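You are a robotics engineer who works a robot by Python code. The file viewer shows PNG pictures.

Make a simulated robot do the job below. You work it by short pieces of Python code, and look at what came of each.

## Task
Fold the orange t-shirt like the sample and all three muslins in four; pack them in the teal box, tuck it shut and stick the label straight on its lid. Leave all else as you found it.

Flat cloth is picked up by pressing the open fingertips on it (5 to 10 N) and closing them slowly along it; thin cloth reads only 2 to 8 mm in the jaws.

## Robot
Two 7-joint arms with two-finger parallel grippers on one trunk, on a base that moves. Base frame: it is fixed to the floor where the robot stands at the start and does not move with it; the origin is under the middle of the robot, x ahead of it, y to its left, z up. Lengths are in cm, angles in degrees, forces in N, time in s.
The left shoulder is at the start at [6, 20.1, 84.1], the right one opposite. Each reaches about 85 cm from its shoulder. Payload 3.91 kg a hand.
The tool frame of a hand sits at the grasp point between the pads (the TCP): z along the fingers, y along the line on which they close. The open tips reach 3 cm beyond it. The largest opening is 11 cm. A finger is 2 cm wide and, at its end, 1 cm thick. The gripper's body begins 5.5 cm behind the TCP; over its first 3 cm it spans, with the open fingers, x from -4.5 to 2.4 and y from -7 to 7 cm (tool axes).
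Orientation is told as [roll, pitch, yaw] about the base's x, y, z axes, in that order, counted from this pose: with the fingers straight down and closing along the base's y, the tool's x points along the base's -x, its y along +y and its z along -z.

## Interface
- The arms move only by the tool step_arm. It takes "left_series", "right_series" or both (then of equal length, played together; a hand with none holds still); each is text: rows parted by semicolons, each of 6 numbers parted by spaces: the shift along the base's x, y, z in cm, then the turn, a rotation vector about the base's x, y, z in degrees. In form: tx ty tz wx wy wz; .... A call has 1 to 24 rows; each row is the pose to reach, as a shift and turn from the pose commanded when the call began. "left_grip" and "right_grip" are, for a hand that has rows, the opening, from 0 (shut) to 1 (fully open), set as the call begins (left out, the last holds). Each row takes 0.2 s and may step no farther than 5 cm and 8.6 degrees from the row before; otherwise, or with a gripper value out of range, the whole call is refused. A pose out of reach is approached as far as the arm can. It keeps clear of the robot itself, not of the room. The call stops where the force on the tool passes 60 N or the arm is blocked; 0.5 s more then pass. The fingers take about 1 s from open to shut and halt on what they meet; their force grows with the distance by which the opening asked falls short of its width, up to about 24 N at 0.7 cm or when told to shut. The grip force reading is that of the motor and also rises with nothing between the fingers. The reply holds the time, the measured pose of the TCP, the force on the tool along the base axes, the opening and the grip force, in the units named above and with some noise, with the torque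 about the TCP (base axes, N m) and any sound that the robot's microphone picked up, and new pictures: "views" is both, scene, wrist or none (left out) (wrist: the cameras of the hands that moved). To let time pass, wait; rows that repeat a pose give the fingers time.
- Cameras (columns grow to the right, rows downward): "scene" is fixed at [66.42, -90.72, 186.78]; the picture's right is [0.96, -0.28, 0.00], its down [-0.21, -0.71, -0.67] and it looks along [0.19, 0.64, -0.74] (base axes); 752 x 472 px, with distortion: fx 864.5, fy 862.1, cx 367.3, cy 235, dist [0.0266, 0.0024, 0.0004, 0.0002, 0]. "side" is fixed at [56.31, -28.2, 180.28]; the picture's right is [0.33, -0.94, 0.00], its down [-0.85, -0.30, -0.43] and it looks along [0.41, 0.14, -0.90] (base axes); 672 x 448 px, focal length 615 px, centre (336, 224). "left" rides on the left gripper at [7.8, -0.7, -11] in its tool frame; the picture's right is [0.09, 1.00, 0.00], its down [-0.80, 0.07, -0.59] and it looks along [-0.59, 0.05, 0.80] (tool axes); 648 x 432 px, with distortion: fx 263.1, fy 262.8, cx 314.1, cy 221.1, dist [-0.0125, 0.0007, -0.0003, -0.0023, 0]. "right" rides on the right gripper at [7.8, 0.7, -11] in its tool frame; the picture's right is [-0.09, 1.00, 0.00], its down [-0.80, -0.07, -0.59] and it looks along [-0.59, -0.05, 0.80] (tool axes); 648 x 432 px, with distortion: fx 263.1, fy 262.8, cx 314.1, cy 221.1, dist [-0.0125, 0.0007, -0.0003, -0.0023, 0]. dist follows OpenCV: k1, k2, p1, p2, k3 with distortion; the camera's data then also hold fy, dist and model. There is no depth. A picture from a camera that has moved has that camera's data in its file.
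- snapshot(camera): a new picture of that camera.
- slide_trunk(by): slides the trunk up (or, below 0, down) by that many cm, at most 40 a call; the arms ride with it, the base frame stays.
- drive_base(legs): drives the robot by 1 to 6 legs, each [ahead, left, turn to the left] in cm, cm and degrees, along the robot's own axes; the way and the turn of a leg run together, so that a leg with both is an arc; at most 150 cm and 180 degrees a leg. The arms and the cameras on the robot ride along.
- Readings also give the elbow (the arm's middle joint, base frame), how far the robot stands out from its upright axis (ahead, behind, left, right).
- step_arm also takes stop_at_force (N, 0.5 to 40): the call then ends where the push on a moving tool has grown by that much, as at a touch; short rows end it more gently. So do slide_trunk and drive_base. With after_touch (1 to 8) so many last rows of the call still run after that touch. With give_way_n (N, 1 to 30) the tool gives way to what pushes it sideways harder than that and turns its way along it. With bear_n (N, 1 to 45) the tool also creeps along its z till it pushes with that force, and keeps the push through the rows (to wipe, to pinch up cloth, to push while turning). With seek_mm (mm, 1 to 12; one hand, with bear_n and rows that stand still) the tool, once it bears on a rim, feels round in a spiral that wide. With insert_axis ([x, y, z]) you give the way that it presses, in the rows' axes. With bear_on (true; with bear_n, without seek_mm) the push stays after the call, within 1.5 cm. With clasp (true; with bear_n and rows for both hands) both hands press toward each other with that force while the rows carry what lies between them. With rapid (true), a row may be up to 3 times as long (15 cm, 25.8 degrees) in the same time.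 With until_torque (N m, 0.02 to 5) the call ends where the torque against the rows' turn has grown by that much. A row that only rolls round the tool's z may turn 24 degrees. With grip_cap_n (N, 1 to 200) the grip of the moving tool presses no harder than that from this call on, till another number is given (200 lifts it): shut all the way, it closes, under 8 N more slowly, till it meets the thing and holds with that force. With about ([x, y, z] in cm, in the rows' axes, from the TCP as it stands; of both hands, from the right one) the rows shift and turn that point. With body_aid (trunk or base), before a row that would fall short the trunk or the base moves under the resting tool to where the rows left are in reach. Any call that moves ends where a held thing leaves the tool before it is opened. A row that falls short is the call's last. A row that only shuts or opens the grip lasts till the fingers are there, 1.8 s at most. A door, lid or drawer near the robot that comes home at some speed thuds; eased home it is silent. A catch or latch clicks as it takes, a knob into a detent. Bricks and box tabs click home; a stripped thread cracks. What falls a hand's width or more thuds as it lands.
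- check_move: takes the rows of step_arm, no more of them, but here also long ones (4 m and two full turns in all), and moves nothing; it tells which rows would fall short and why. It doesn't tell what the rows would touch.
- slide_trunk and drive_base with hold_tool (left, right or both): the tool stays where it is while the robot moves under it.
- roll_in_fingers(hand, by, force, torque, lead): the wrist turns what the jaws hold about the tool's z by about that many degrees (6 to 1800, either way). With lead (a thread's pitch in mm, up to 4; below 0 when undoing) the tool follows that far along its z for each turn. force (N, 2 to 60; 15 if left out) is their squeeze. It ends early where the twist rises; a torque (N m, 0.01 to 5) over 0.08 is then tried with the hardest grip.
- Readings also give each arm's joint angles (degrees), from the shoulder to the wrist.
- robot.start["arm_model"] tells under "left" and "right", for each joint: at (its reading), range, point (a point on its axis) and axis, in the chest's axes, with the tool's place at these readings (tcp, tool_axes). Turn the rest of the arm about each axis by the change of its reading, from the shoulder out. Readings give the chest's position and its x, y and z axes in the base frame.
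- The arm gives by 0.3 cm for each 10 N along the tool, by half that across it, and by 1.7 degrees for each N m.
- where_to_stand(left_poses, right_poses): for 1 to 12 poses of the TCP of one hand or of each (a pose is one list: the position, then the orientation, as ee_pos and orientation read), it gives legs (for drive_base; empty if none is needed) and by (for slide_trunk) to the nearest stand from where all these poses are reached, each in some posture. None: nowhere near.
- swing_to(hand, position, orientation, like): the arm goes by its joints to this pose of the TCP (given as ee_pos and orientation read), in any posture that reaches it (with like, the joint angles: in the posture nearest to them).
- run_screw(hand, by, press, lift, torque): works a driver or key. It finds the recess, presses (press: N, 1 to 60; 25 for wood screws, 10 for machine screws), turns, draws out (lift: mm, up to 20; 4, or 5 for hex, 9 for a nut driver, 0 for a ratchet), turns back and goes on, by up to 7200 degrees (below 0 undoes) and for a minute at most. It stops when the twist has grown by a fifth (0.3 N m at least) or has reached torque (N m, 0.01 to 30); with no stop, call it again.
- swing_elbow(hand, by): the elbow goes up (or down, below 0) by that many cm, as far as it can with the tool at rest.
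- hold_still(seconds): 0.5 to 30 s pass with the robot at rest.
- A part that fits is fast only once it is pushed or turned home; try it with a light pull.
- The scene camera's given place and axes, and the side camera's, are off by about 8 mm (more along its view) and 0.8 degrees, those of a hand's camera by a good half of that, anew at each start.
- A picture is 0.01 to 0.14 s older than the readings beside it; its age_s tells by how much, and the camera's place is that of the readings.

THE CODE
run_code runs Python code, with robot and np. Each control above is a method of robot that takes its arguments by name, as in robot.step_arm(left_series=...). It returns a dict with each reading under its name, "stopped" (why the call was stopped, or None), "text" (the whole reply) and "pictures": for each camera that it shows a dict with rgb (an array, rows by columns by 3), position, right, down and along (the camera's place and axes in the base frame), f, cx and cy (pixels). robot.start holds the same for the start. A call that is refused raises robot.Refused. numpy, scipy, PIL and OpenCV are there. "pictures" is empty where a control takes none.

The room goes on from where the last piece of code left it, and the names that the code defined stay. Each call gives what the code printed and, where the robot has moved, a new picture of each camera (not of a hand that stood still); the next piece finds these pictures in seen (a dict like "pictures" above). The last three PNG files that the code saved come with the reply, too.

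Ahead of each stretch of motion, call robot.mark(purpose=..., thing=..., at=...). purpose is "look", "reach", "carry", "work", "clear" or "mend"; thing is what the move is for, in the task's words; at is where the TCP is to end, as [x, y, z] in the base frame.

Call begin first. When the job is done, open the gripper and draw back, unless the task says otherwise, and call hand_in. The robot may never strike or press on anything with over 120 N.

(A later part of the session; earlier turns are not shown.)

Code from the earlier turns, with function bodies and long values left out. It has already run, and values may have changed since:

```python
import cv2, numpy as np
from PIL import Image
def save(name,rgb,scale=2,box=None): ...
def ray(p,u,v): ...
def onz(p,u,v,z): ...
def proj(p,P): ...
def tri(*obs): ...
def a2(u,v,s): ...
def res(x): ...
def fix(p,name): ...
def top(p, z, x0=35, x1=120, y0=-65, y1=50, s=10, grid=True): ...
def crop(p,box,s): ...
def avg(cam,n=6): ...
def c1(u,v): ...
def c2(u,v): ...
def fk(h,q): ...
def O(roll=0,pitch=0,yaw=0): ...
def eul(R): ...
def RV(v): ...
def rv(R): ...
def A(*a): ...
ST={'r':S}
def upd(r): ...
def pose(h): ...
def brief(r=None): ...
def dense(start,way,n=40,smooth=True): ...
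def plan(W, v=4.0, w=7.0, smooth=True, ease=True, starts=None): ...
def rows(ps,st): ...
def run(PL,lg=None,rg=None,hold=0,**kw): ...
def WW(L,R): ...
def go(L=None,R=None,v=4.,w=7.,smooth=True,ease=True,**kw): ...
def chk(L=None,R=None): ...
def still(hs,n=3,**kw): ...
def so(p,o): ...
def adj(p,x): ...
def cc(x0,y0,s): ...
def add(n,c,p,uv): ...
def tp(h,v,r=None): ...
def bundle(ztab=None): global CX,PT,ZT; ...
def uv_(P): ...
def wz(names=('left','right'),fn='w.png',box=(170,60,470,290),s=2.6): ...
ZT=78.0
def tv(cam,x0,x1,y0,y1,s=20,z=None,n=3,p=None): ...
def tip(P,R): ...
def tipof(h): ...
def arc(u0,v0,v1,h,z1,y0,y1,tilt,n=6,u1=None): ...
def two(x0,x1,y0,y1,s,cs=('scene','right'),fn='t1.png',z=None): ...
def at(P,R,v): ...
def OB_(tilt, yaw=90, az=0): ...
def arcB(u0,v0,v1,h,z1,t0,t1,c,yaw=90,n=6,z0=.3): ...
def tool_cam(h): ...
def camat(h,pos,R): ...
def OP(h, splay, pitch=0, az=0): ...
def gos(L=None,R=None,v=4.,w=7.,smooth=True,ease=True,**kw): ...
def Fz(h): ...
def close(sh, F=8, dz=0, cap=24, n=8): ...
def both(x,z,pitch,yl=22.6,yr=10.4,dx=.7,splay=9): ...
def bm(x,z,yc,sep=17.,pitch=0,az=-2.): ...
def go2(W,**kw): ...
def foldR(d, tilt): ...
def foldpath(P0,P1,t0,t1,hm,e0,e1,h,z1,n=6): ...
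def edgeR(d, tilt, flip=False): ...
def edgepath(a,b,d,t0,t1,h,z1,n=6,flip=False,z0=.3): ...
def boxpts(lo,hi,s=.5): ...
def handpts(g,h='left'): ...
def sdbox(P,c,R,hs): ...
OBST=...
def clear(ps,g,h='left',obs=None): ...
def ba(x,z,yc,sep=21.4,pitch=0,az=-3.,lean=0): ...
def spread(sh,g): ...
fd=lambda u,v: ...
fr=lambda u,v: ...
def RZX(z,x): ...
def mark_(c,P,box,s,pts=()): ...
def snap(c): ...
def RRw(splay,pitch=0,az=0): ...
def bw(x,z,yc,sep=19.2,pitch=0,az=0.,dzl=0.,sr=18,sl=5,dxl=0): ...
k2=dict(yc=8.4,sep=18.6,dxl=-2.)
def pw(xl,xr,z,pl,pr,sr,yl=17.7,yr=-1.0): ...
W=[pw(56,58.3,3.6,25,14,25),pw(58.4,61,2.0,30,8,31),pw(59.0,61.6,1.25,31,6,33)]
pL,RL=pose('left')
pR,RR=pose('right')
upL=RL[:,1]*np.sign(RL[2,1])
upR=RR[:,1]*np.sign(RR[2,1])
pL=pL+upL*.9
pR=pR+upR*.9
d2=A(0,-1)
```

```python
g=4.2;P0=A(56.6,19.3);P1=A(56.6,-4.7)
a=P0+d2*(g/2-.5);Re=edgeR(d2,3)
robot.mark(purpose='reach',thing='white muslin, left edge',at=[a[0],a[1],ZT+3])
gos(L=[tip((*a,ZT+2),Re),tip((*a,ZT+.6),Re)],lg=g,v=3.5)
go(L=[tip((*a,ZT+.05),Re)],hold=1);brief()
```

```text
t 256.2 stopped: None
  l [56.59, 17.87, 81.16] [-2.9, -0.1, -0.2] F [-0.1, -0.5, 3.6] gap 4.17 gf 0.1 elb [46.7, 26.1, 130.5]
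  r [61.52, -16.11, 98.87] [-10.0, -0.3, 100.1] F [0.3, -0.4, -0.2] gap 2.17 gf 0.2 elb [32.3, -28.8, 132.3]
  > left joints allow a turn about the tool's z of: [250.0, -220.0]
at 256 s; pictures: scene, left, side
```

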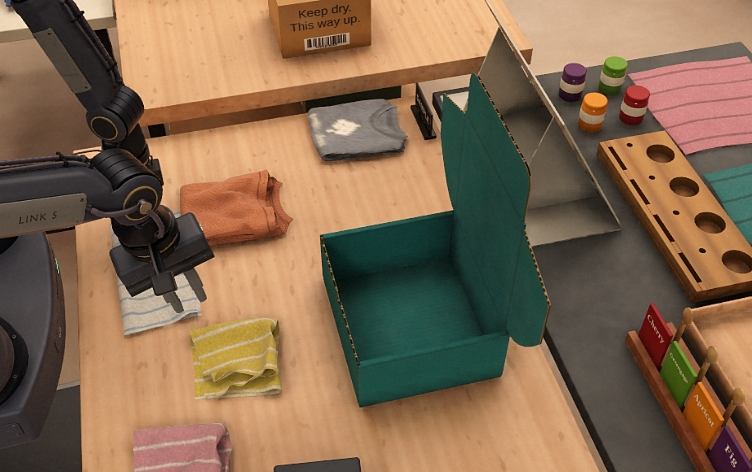

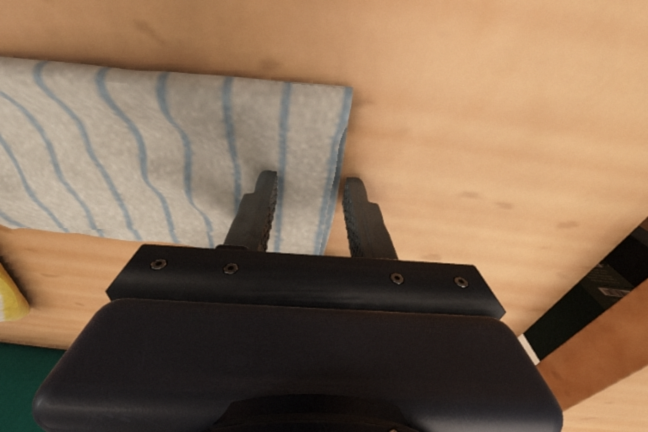

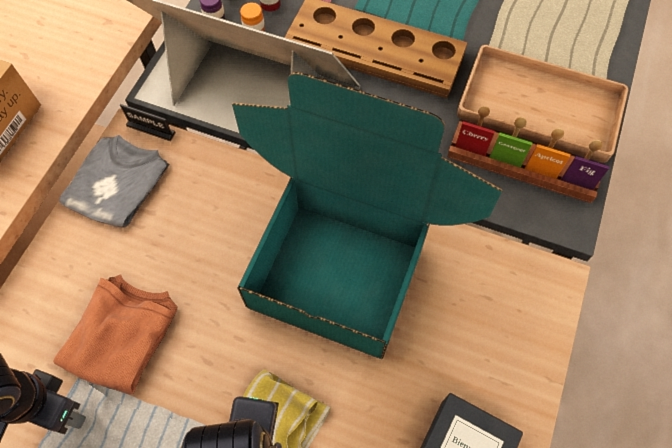

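```python
robot.mark(purpose='work',thing='white muslin, second fold',at=[56.6,-2.8,81.8])
close({'left':d2*1.8},F=7);brief()
a2=tipof('left')[:2];print(a2)
if ST['r']['left_finger_gap']>.15:
    pth=edgepath(a2,P1-d2*4.0,d2,3,-44,6.8,1.6)
    pR,RR=pose('right');pR1=A(66,-33,104)
    gos(L=pth[:3],R=[(pR+(pR1-pR)*f,RR) for f in(.33,.67,1)],v=3,grip_cap_n=200);brief()
```

```text
t 257.9 stopped: None
  l [56.65, 16.12, 81.14] [-2.9, 0.1, 0.0] F [-0.1, 1.1, 5.0] gap 0.41 gf 24.3 elb [47.0, 24.9, 130.4]
  r [61.52, -16.1, 98.87] [-10.0, -0.3, 100.1] F [0.2, -0.4, -0.3] gap 2.17 gf 0.1 elb [32.3, -28.8, 132.3]
  > left joints allow a turn about the tool's z of: [250.0, -220.0]
[56.64 15.97]
t 260.5 stopped: None
  l [56.5, 6.5, 88.33] [20.4, 0.0, 0.0] F [-0.2, 0.6, 0.1] gap 0.39 gf 23.6 elb [41.3, 13.6, 131.1]
  r [66.08, -32.96, 104.03] [-10.0, -0.3, 100.1] F [0.1, -0.1, -0.2] gap 2.17 gf 0.0 elb [32.4, -29.7, 131.9]
  > left joints allow a turn about the tool's z of: [270.0, -160.0]
  > right joints allow a turn about the tool's z of: [280.0, -60.0]
at 261 s; pictures: scene, right, left, side
```

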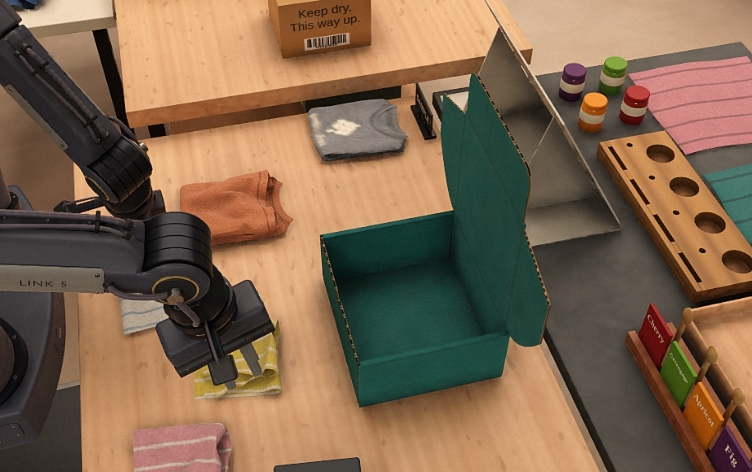

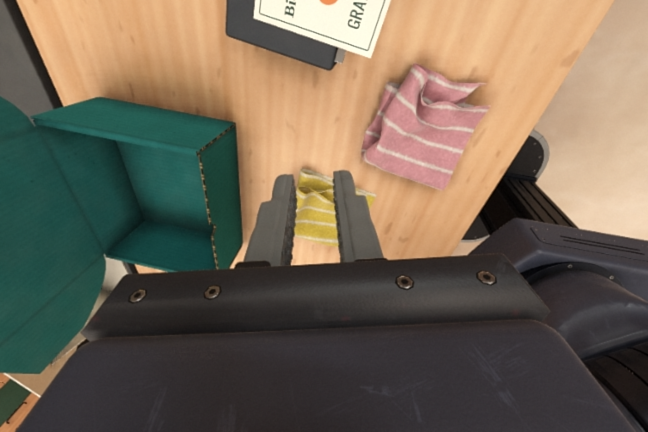

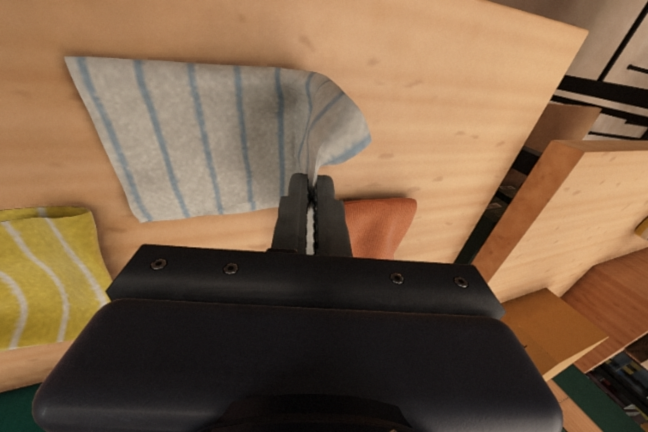

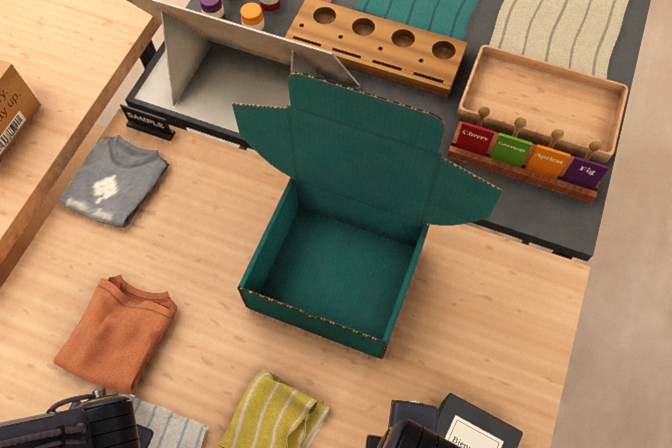

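```python
im1=crop(avg('left',2),(240,40,420,250),3.6)
gos(L=pth[3:],v=2.6);brief()
im2=crop(avg('left',2),(200,40,480,250),3.6)
Image.fromarray(np.hstack([im1,im2])).save('a.png')
two(45,67,-10,16,24,cs=('scene','left'))
```

```text
t 262.8 stopped: None
  l [56.67, -2.7, 81.68] [43.8, -0.1, -0.2] F [-0.6, 1.2, 0.9] gap 0.38 gf 23.7 elb [42.7, -0.9, 119.7]
  r [66.04, -32.95, 103.99] [-10.0, -0.3, 100.1] F [0.4, -0.4, -0.1] gap 2.17 gf 0.1 elb [32.4, -29.7, 131.9]
  > left joints allow a turn about the tool's z of: [270.0, -130.0]
at 263 s; pictures: scene, left, side, a.png, t1.png
```

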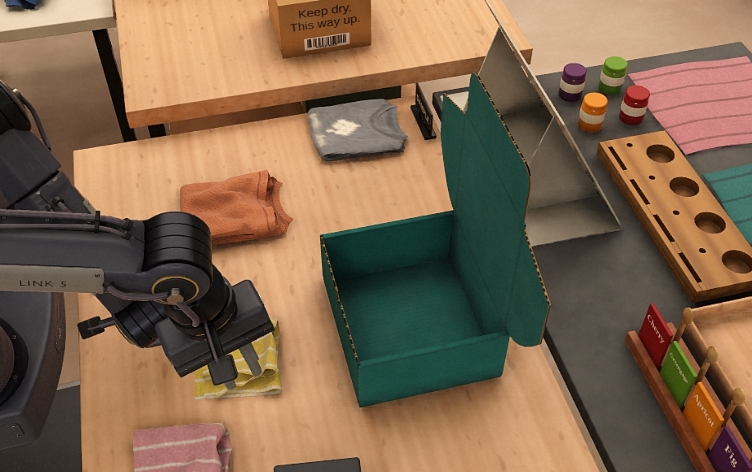

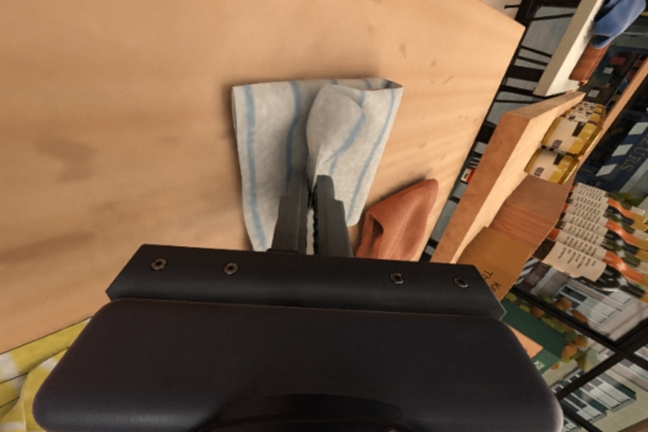

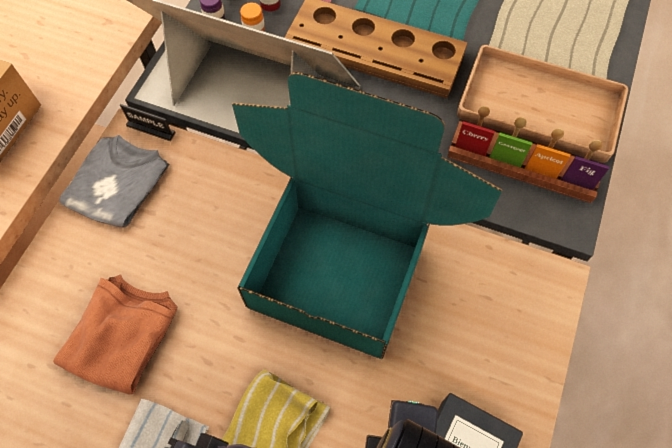

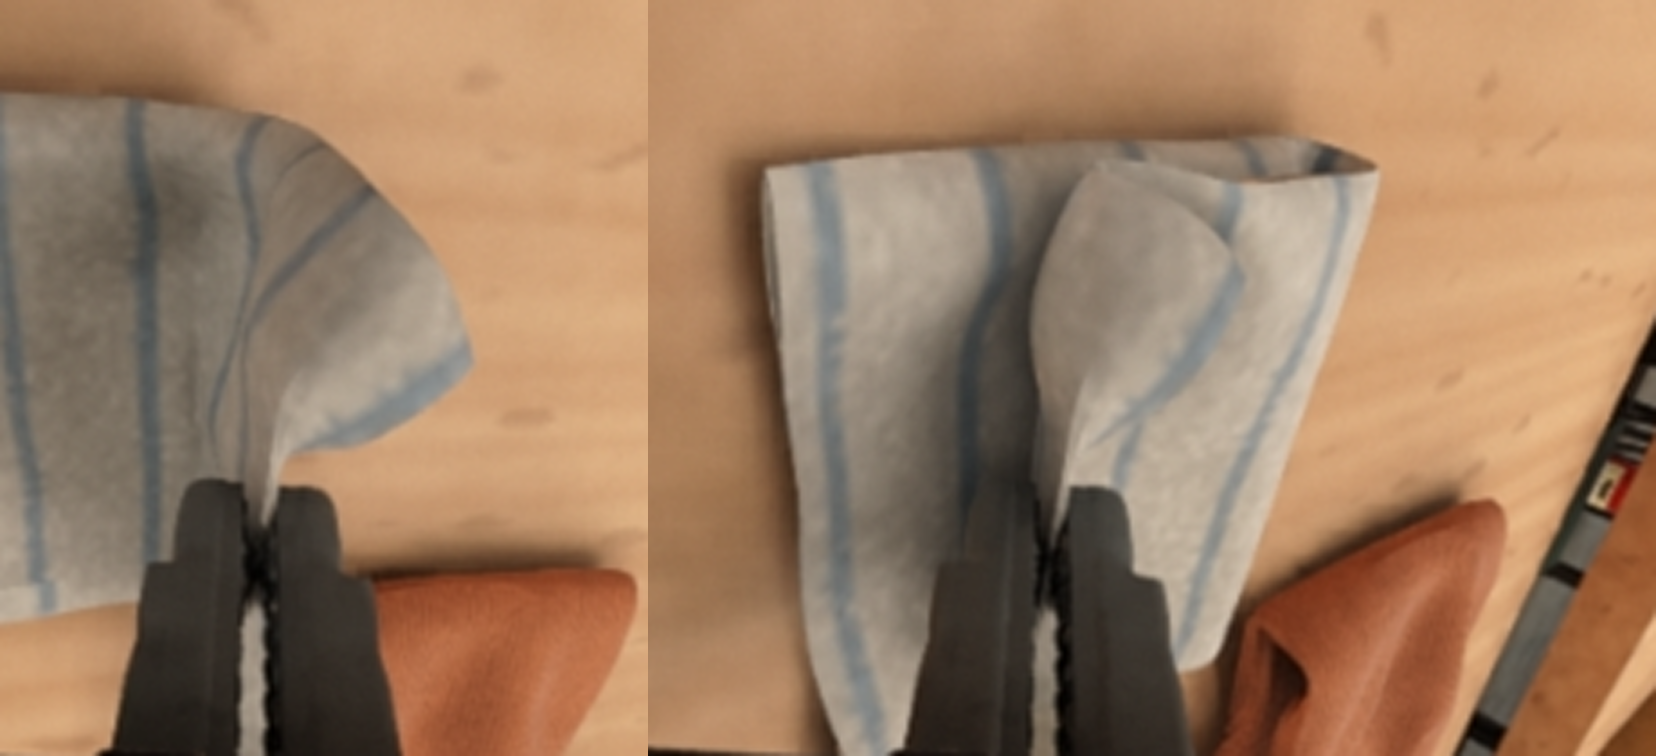

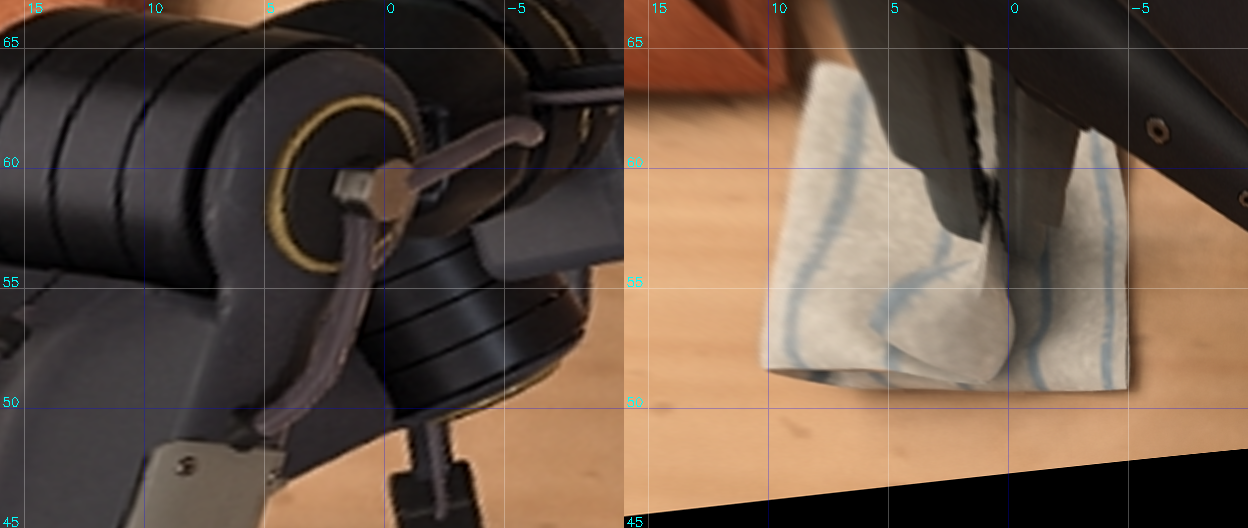

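```python
pL,RL=pose('left');upL=RL[:,1]*np.sign(RL[2,1])
robot.mark(purpose='clear',thing='white muslin',at=[56.6,-9,86])
run({'left':[(pL+upL*1.5*f,RL) for f in(.2,.7,1,1)]},lg=3.4);brief()
Image.fromarray(crop(avg('left',2),(180,40,480,250),4)).save('a.png')
```

```text
t 263.8 stopped: None
  l [56.73, -1.64, 82.71] [43.8, 0.0, -0.3] F [-0.6, 1.0, 0.8] gap 3.37 gf 0.0 elb [42.6, -0.1, 120.8]
  r [66.04, -32.96, 103.99] [-10.0, -0.3, 100.1] F [0.5, -0.5, -0.2] gap 2.17 gf 0.1 elb [32.4, -29.7, 131.9]
  > left joints allow a turn about the tool's z of: [270.0, -130.0]
at 264 s; pictures: scene, left, side, a.png
```

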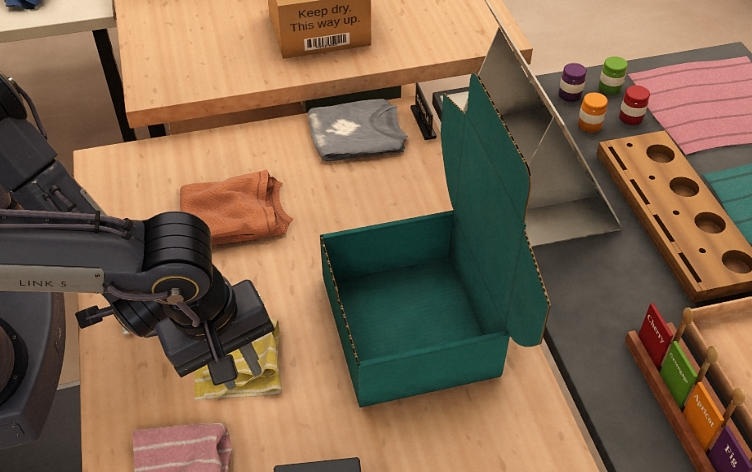

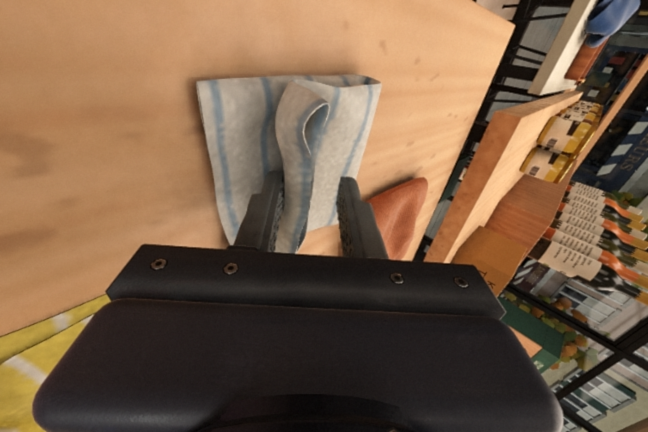

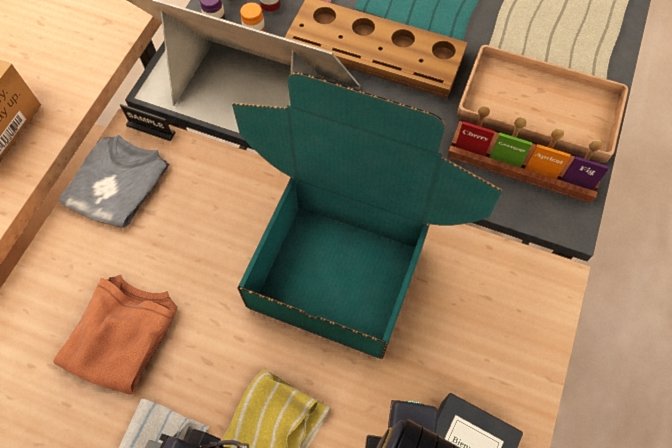

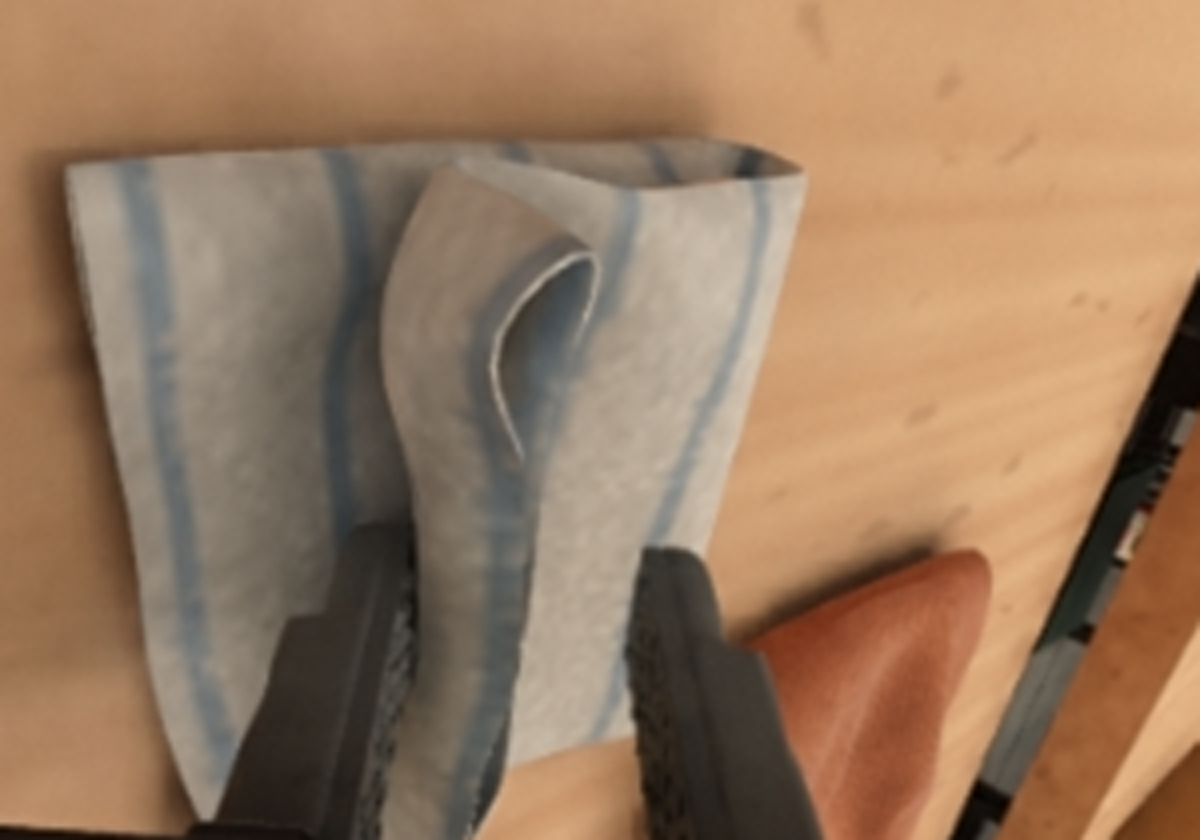

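```python
print(tipof('left'))
X_=56.6
gos(L=[tip((X_,-.6,ZT+2.25),edgeR(d2,-27)),tip((X_,-2.8,ZT+1.75),edgeR(d2,-10)),tip((X_,-5.5,ZT+1.55),edgeR(d2,-3)),tip((X_,-8,ZT+1.9),edgeR(d2,0)),tip((X_,-8.5,ZT+5),edgeR(d2,0)),tip((X_,-2,ZT+12),edgeR(d2,0))],v=2.4,w=7);brief()
two(45,67,-10,16,26,cs=('side','left'))
```

```text
[56.74  0.44 80.54]
t 267.0 stopped: None
  l [56.57, -1.95, 92.96] [0.1, 0.2, 0.1] F [-0.3, -0.3, -0.4] gap 3.37 gf 0.0 elb [41.3, 17.9, 132.3]
  r [66.04, -32.96, 103.99] [-10.0, -0.3, 100.1] F [0.1, -0.3, -0.2] gap 2.17 gf 0.0 elb [32.4, -29.7, 131.9]
  > left joints allow a turn about the tool's z of: [270.0, -150.0]
at 267 s; pictures: scene, left, side, t1.png
```

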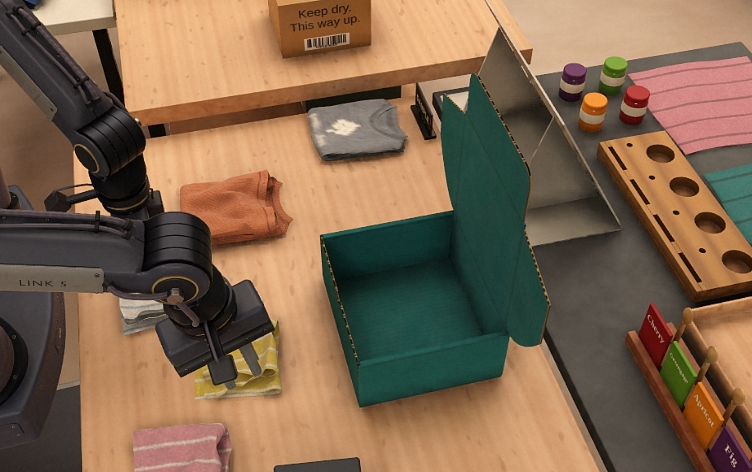

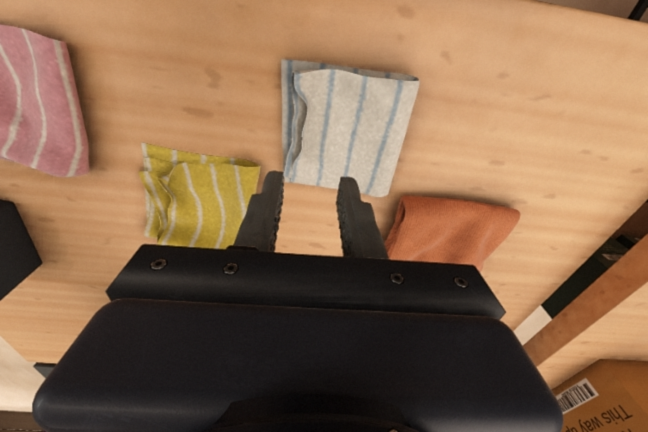

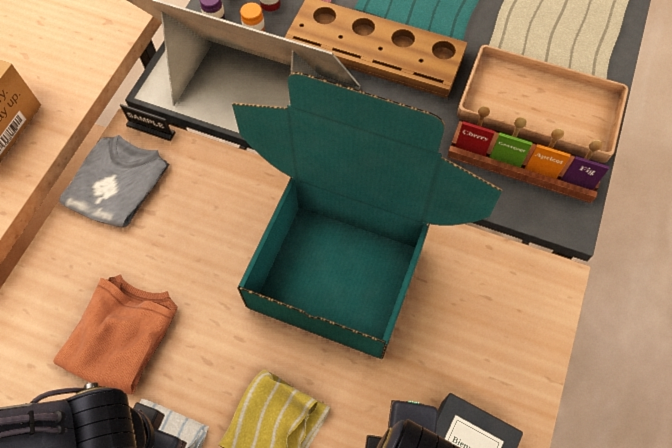

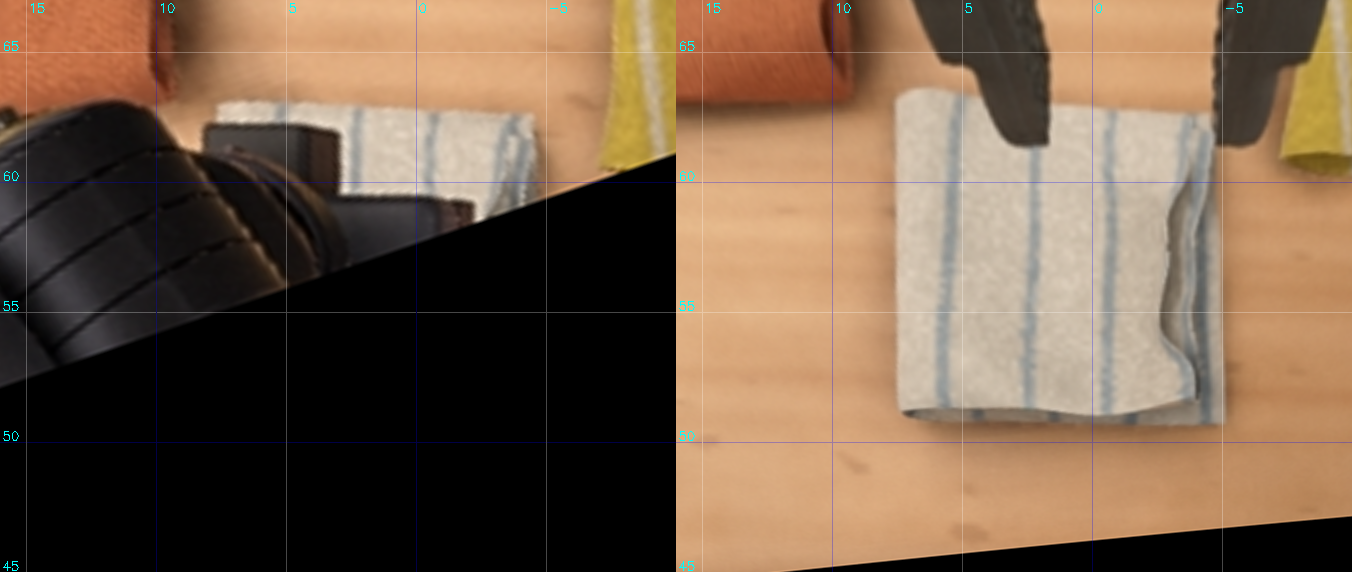

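```python
r=ST['r'];print(r['trunk travel left (down, up)'],r['robot x, y, heading'],r['chest position'],r['stands out'])
robot.mark(purpose='reach',thing='orange t-shirt',at=[64.5,16,81])
up=r['trunk travel left (down, up)'][1]
upd(robot.slide_trunk(by=float(up)-.2));r=ST['r'];print(r['trunk travel left (down, up)'],r['chest position'],r['stopped'])
bx,by_,bh=r['robot x, y, heading'];dv=RV((0,0,-bh))@A(30.3-bx,-14.8-by_,0)
upd(robot.drive_base(legs=[[float(dv[0]),float(dv[1]),float(-bh)]]));brief();r=ST['r'];print(r['robot x, y, heading'],r['chest position'],r['trunk travel left (down, up)'])
```

```text
[-45.5, 13.5] [24.54, 4.11, 0.2] [24.32, 4.08, 101.08] [47.0, 29.0, 30.0, 48.0]
[-58.8, 0.2] [24.35, 4.06, 114.37] None
t 271.2 stopped: None
  l [62.34, -21.32, 106.22] [0.2, 0.2, 0.1] F [-0.3, -0.3, -0.5] gap 3.37 gf 0.1 elb [47.1, -1.4, 145.6]
  r [71.76, -52.37, 117.25] [-10.0, -0.4, 100.0] F [0.1, -0.3, -0.3] gap 2.17 gf 0.0 elb [38.0, -49.2, 145.1]
[29.69, -15.24, 0.1] [30.1, -15.23, 114.37] [-58.8, 0.2]
at 271 s; pictures: scene, right, left, side
```

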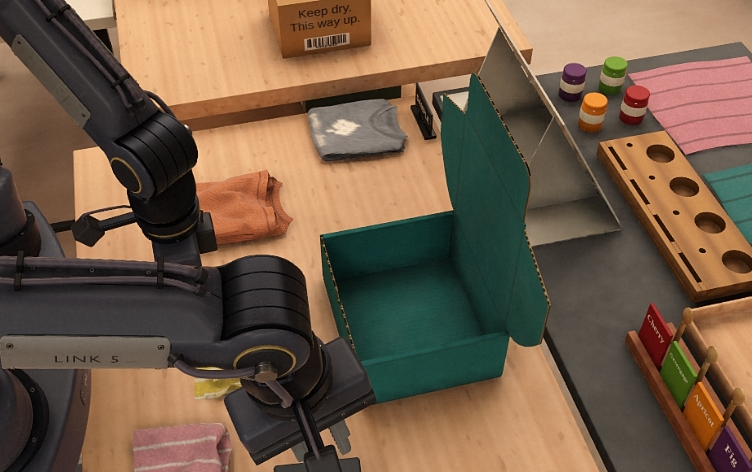

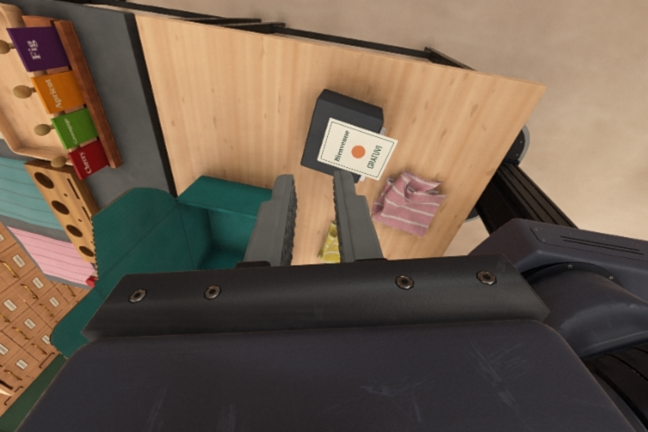

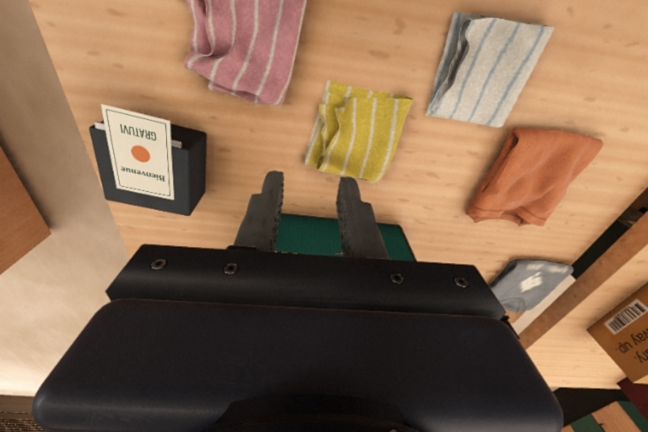

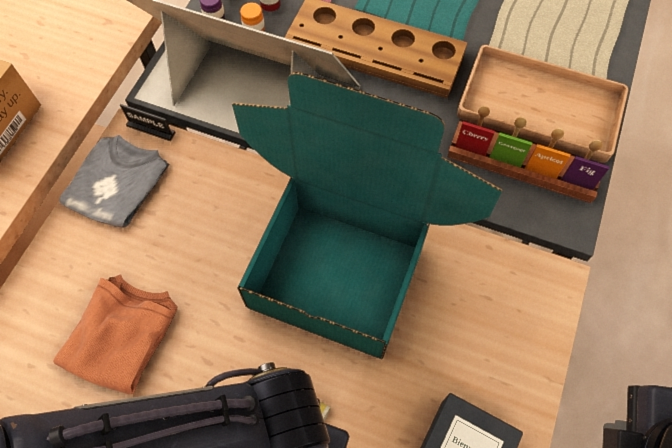

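```python
two(58,86,3,29,24,cs=('side','left'),z=ZT+1.5)
lean=9
Rp=RV((lean,0,0))@edgeR(A(1,0),5)
def RS(t,lean=9,az=-2): return RV((0,0,az))@RV((t,0,0))@RV((0,-lean,0))@O()   # t>0: wrist toward -y
print(eul(Rp),eul(RS(20)))
path=[tip((64.3,16,ZT+.1),Rp),tip((70,16,ZT+19),Rp),tip((92.5,7,ZT+21),RS(0)),tip((93,-5,ZT+20),RS(20)),tip((93,-13,ZT+12),RS(25)),tip((93,-18,ZT+6.5),RS(20)),tip((93,-20.5,ZT+3.5),RS(14))]
chk(L=path)
print(OBST.keys());print(clear(path[2:],1.0,'left'))
```

```text
[-5. -9. 90.] [20.23 -8.45 -5.1 ]
every row is in reach
dict_keys(['box', 'disp', 'label', 'table'])
{('fing', 'box'): -5.4, ('body', 'box'): -0.6, ('fing', 'table'): 3.0, ('upper', 'box'): 2.1, ('cam', 'box'): 2.4}
at 271 s; pictures: scene, side, t1.png
```

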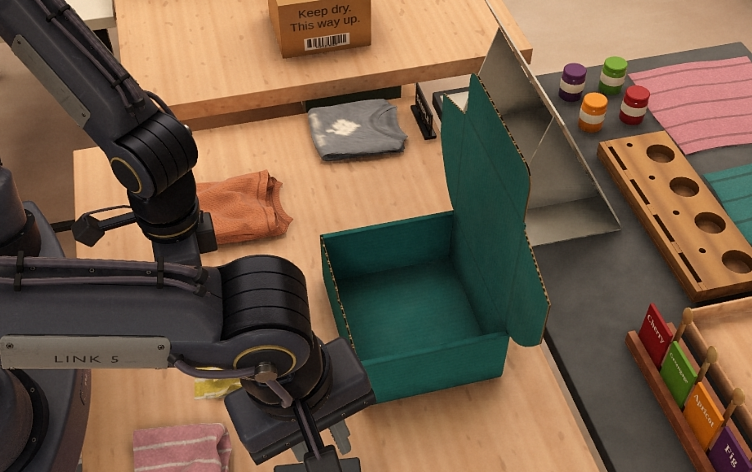

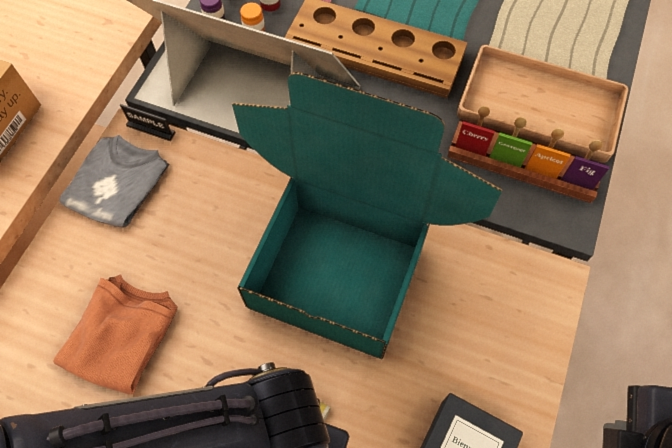

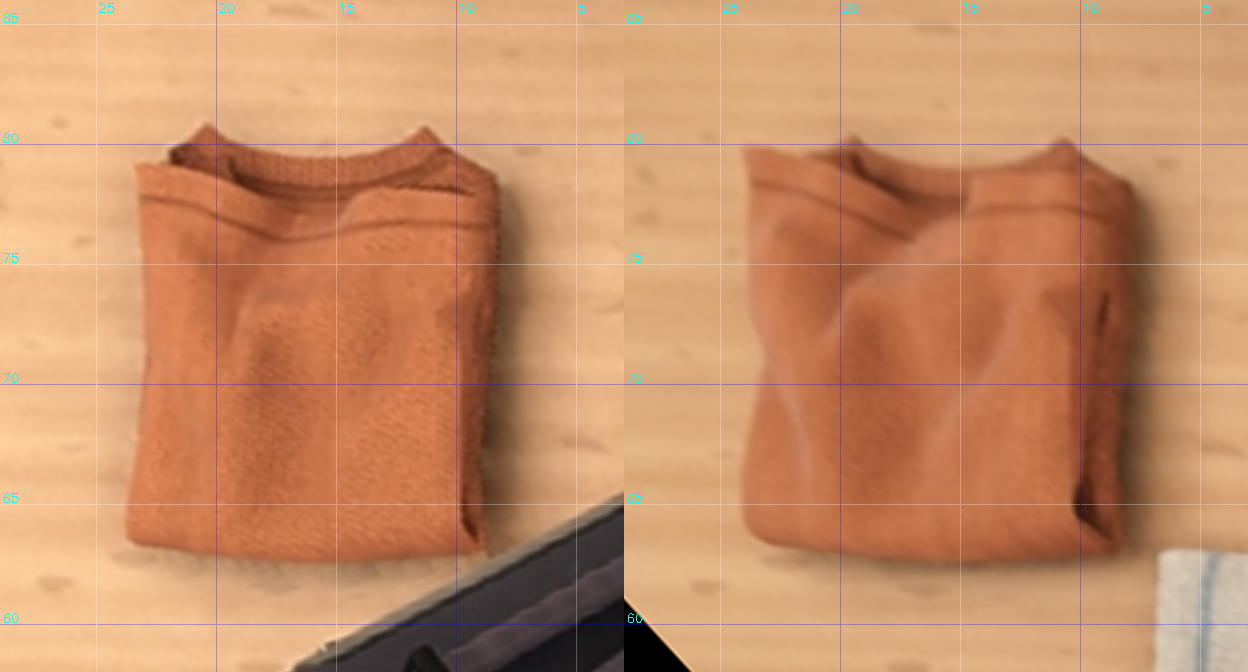

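```python
BC=A(93.05,-15.35,0);BR=RV((0,0,-1.9))
def B(x,y,z): return BC+BR@A(x,y,z)
def Bi(P): return (np.array(P)-BC)@BR
WALLS={'front':(B(-10.5,0,83.3),BR,A(.15,12.27,5.3)),'back':(B(10.5,0,83.3),BR,A(.15,12.27,5.3)),'lw':(B(0,11.82,83.3),BR,A(10.65,.45,5.3)),'rw':(B(0,-11.82,83.3),BR,A(10.65,.45,5.3)),'lid':(B(10.6,0,103),BR,A(.2,11.3,14.5)),'dust':(B(10.7,0,98),BR,A(.3,20.7,9)),'disp':OBST['disp'],'label':OBST['label']}
for t,z in ((14,3.5),(14,4),(8,3.2),(0,3)):
    print(t,z,clear([tip((93,-20.5,ZT+z),RS(t))],1.2,'left',WALLS))
print(clear(path[2:-1],1.2,'left',WALLS))
g=5.0;ash=A(62.6-.7+g/2,16.2)
robot.mark(purpose='reach',thing='orange t-shirt',at=[ash[0],ash[1],ZT+3])
gos(L=[tip((63.5,6,ZT+16),RV((0,0,-25))@Rp),tip((*ash,ZT+6),Rp),tip((*ash,ZT+1.6),Rp)],lg=g,v=4.2,w=8)
go(L=[tip((*ash,ZT+.75),Rp)],hold=1);brief()
Image.fromarray(crop(avg('left',2),(150,40,480,260),4)).save('a.png')
```

```text
14 3.5 {('fing', 'rw'): 2.1, ('body', 'rw'): -0.3, ('upper', 'rw'): 2.2, ('cam', 'front'): 2.5, ('cam', 'rw'): 2.7}
14 4 {('fing', 'rw'): 2.2, ('body', 'rw'): -0.1, ('upper', 'rw'): 2.7, ('cam', 'front'): 3.0}
8 3.2 {('fing', 'rw'): 2.9, ('body', 'rw'): -0.3, ('upper', 'rw'): 2.5, ('cam', 'front'): 2.7}
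0 3 {('body', 'rw'): 0.4, ('cam', 'front'): 3.0}
{('body', 'rw'): 1.0}
t 275.6 stopped: None
  l [64.13, 15.69, 81.71] [-5.1, -8.9, 89.9] F [-0.5, 0.0, 1.4] gap 4.98 gf 0.0 elb [64.1, 8.0, 132.7]
  r [71.74, -52.22, 117.31] [-10.0, -0.3, 100.0] F [-0.1, -0.1, -0.2] gap 2.17 gf 0.1 elb [38.0, -49.1, 145.1]
  > left joints allow a turn about the tool's z of: [350.0, -230.0]
at 276 s; pictures: scene, left, side, a.png
```

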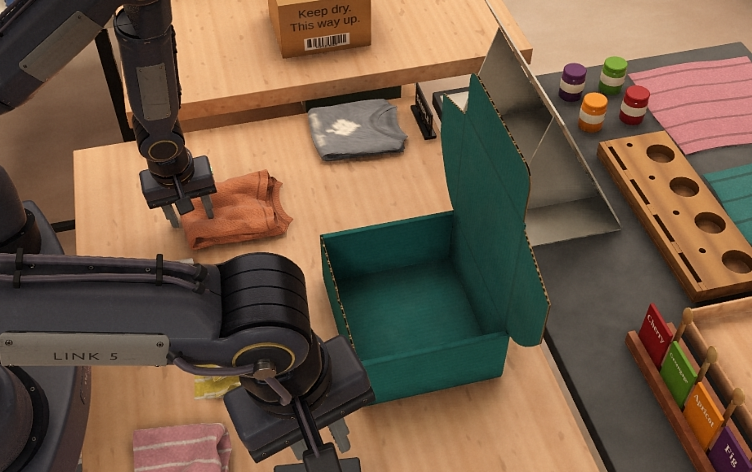

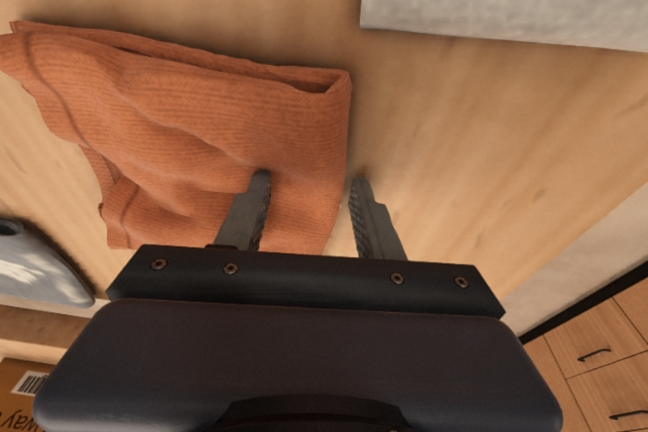

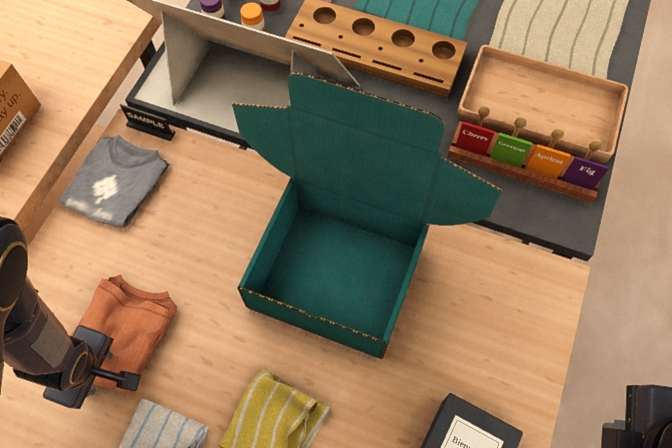

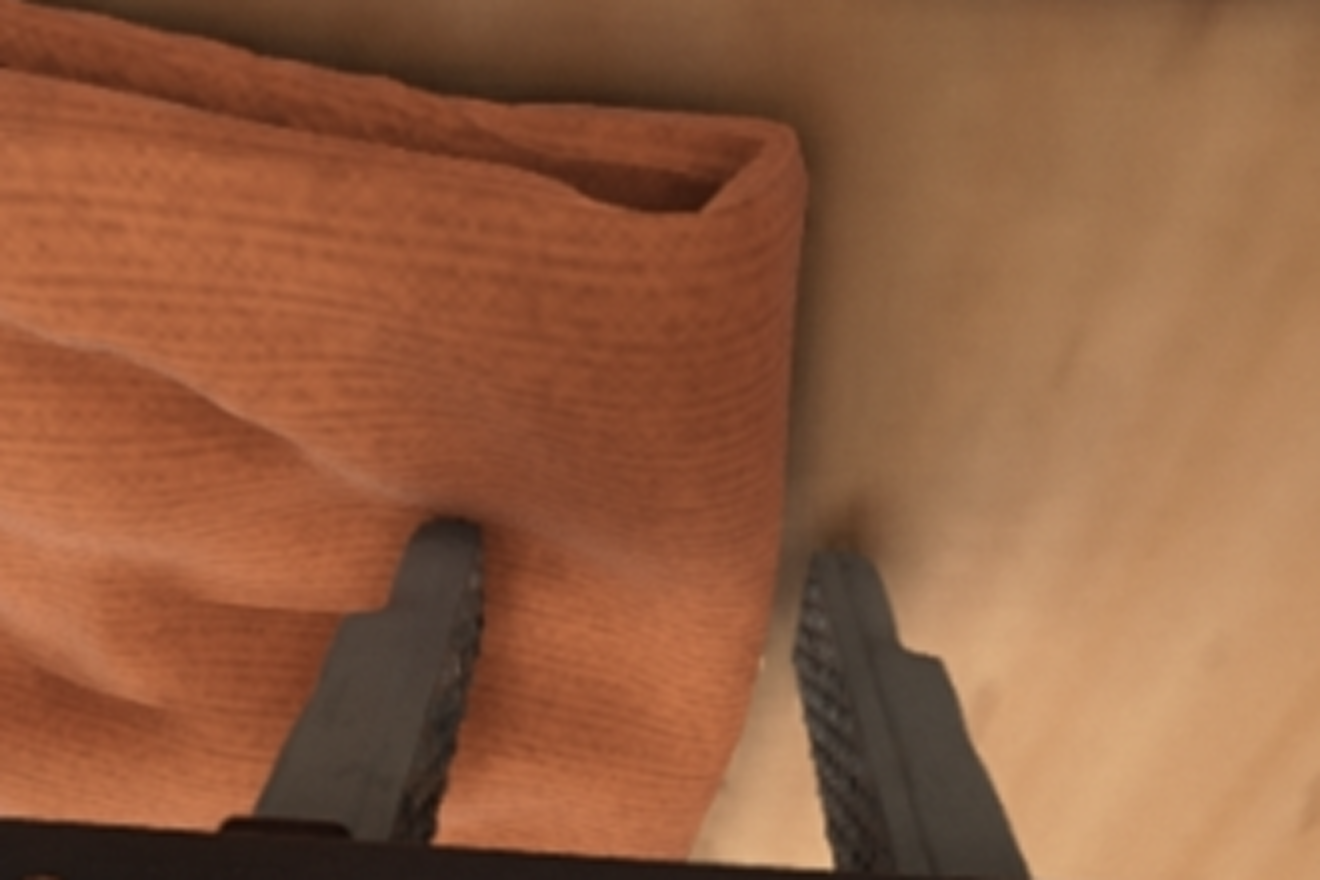

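```python
go(L=[tip((*ash,ZT+.42),Rp)],hold=1);print(ST['r']['left_force'])
close({'left':A(1.9,0)},F=min(max(Fz('left'),4),8),n=9);brief()
PB={c:fix(avg(c,2),c) for c in ('left','scene','side')}
Image.fromarray(np.hstack([crop(PB['left'],(120,20,420,260),3.2),crop(PB['scene'],(160,150,300,270),6.4)])).save('a.png')
```

```text
[-1.3, 0.4, 7.8]
t 278.1 stopped: None
  l [65.98, 15.62, 81.62] [-5.0, -9.2, 90.3] F [-2.3, 0.2, 11.3] gap 0.64 gf 23.9 elb [64.2, 7.6, 132.6]
  r [71.72, -52.26, 117.3] [-10.0, -0.3, 100.0] F [0.0, -0.1, -0.3] gap 2.17 gf 0.2 elb [38.0, -49.2, 145.1]
  > left joints allow a turn about the tool's z of: [360.0, -180.0]
at 278 s; pictures: scene, left, side, a.png
```

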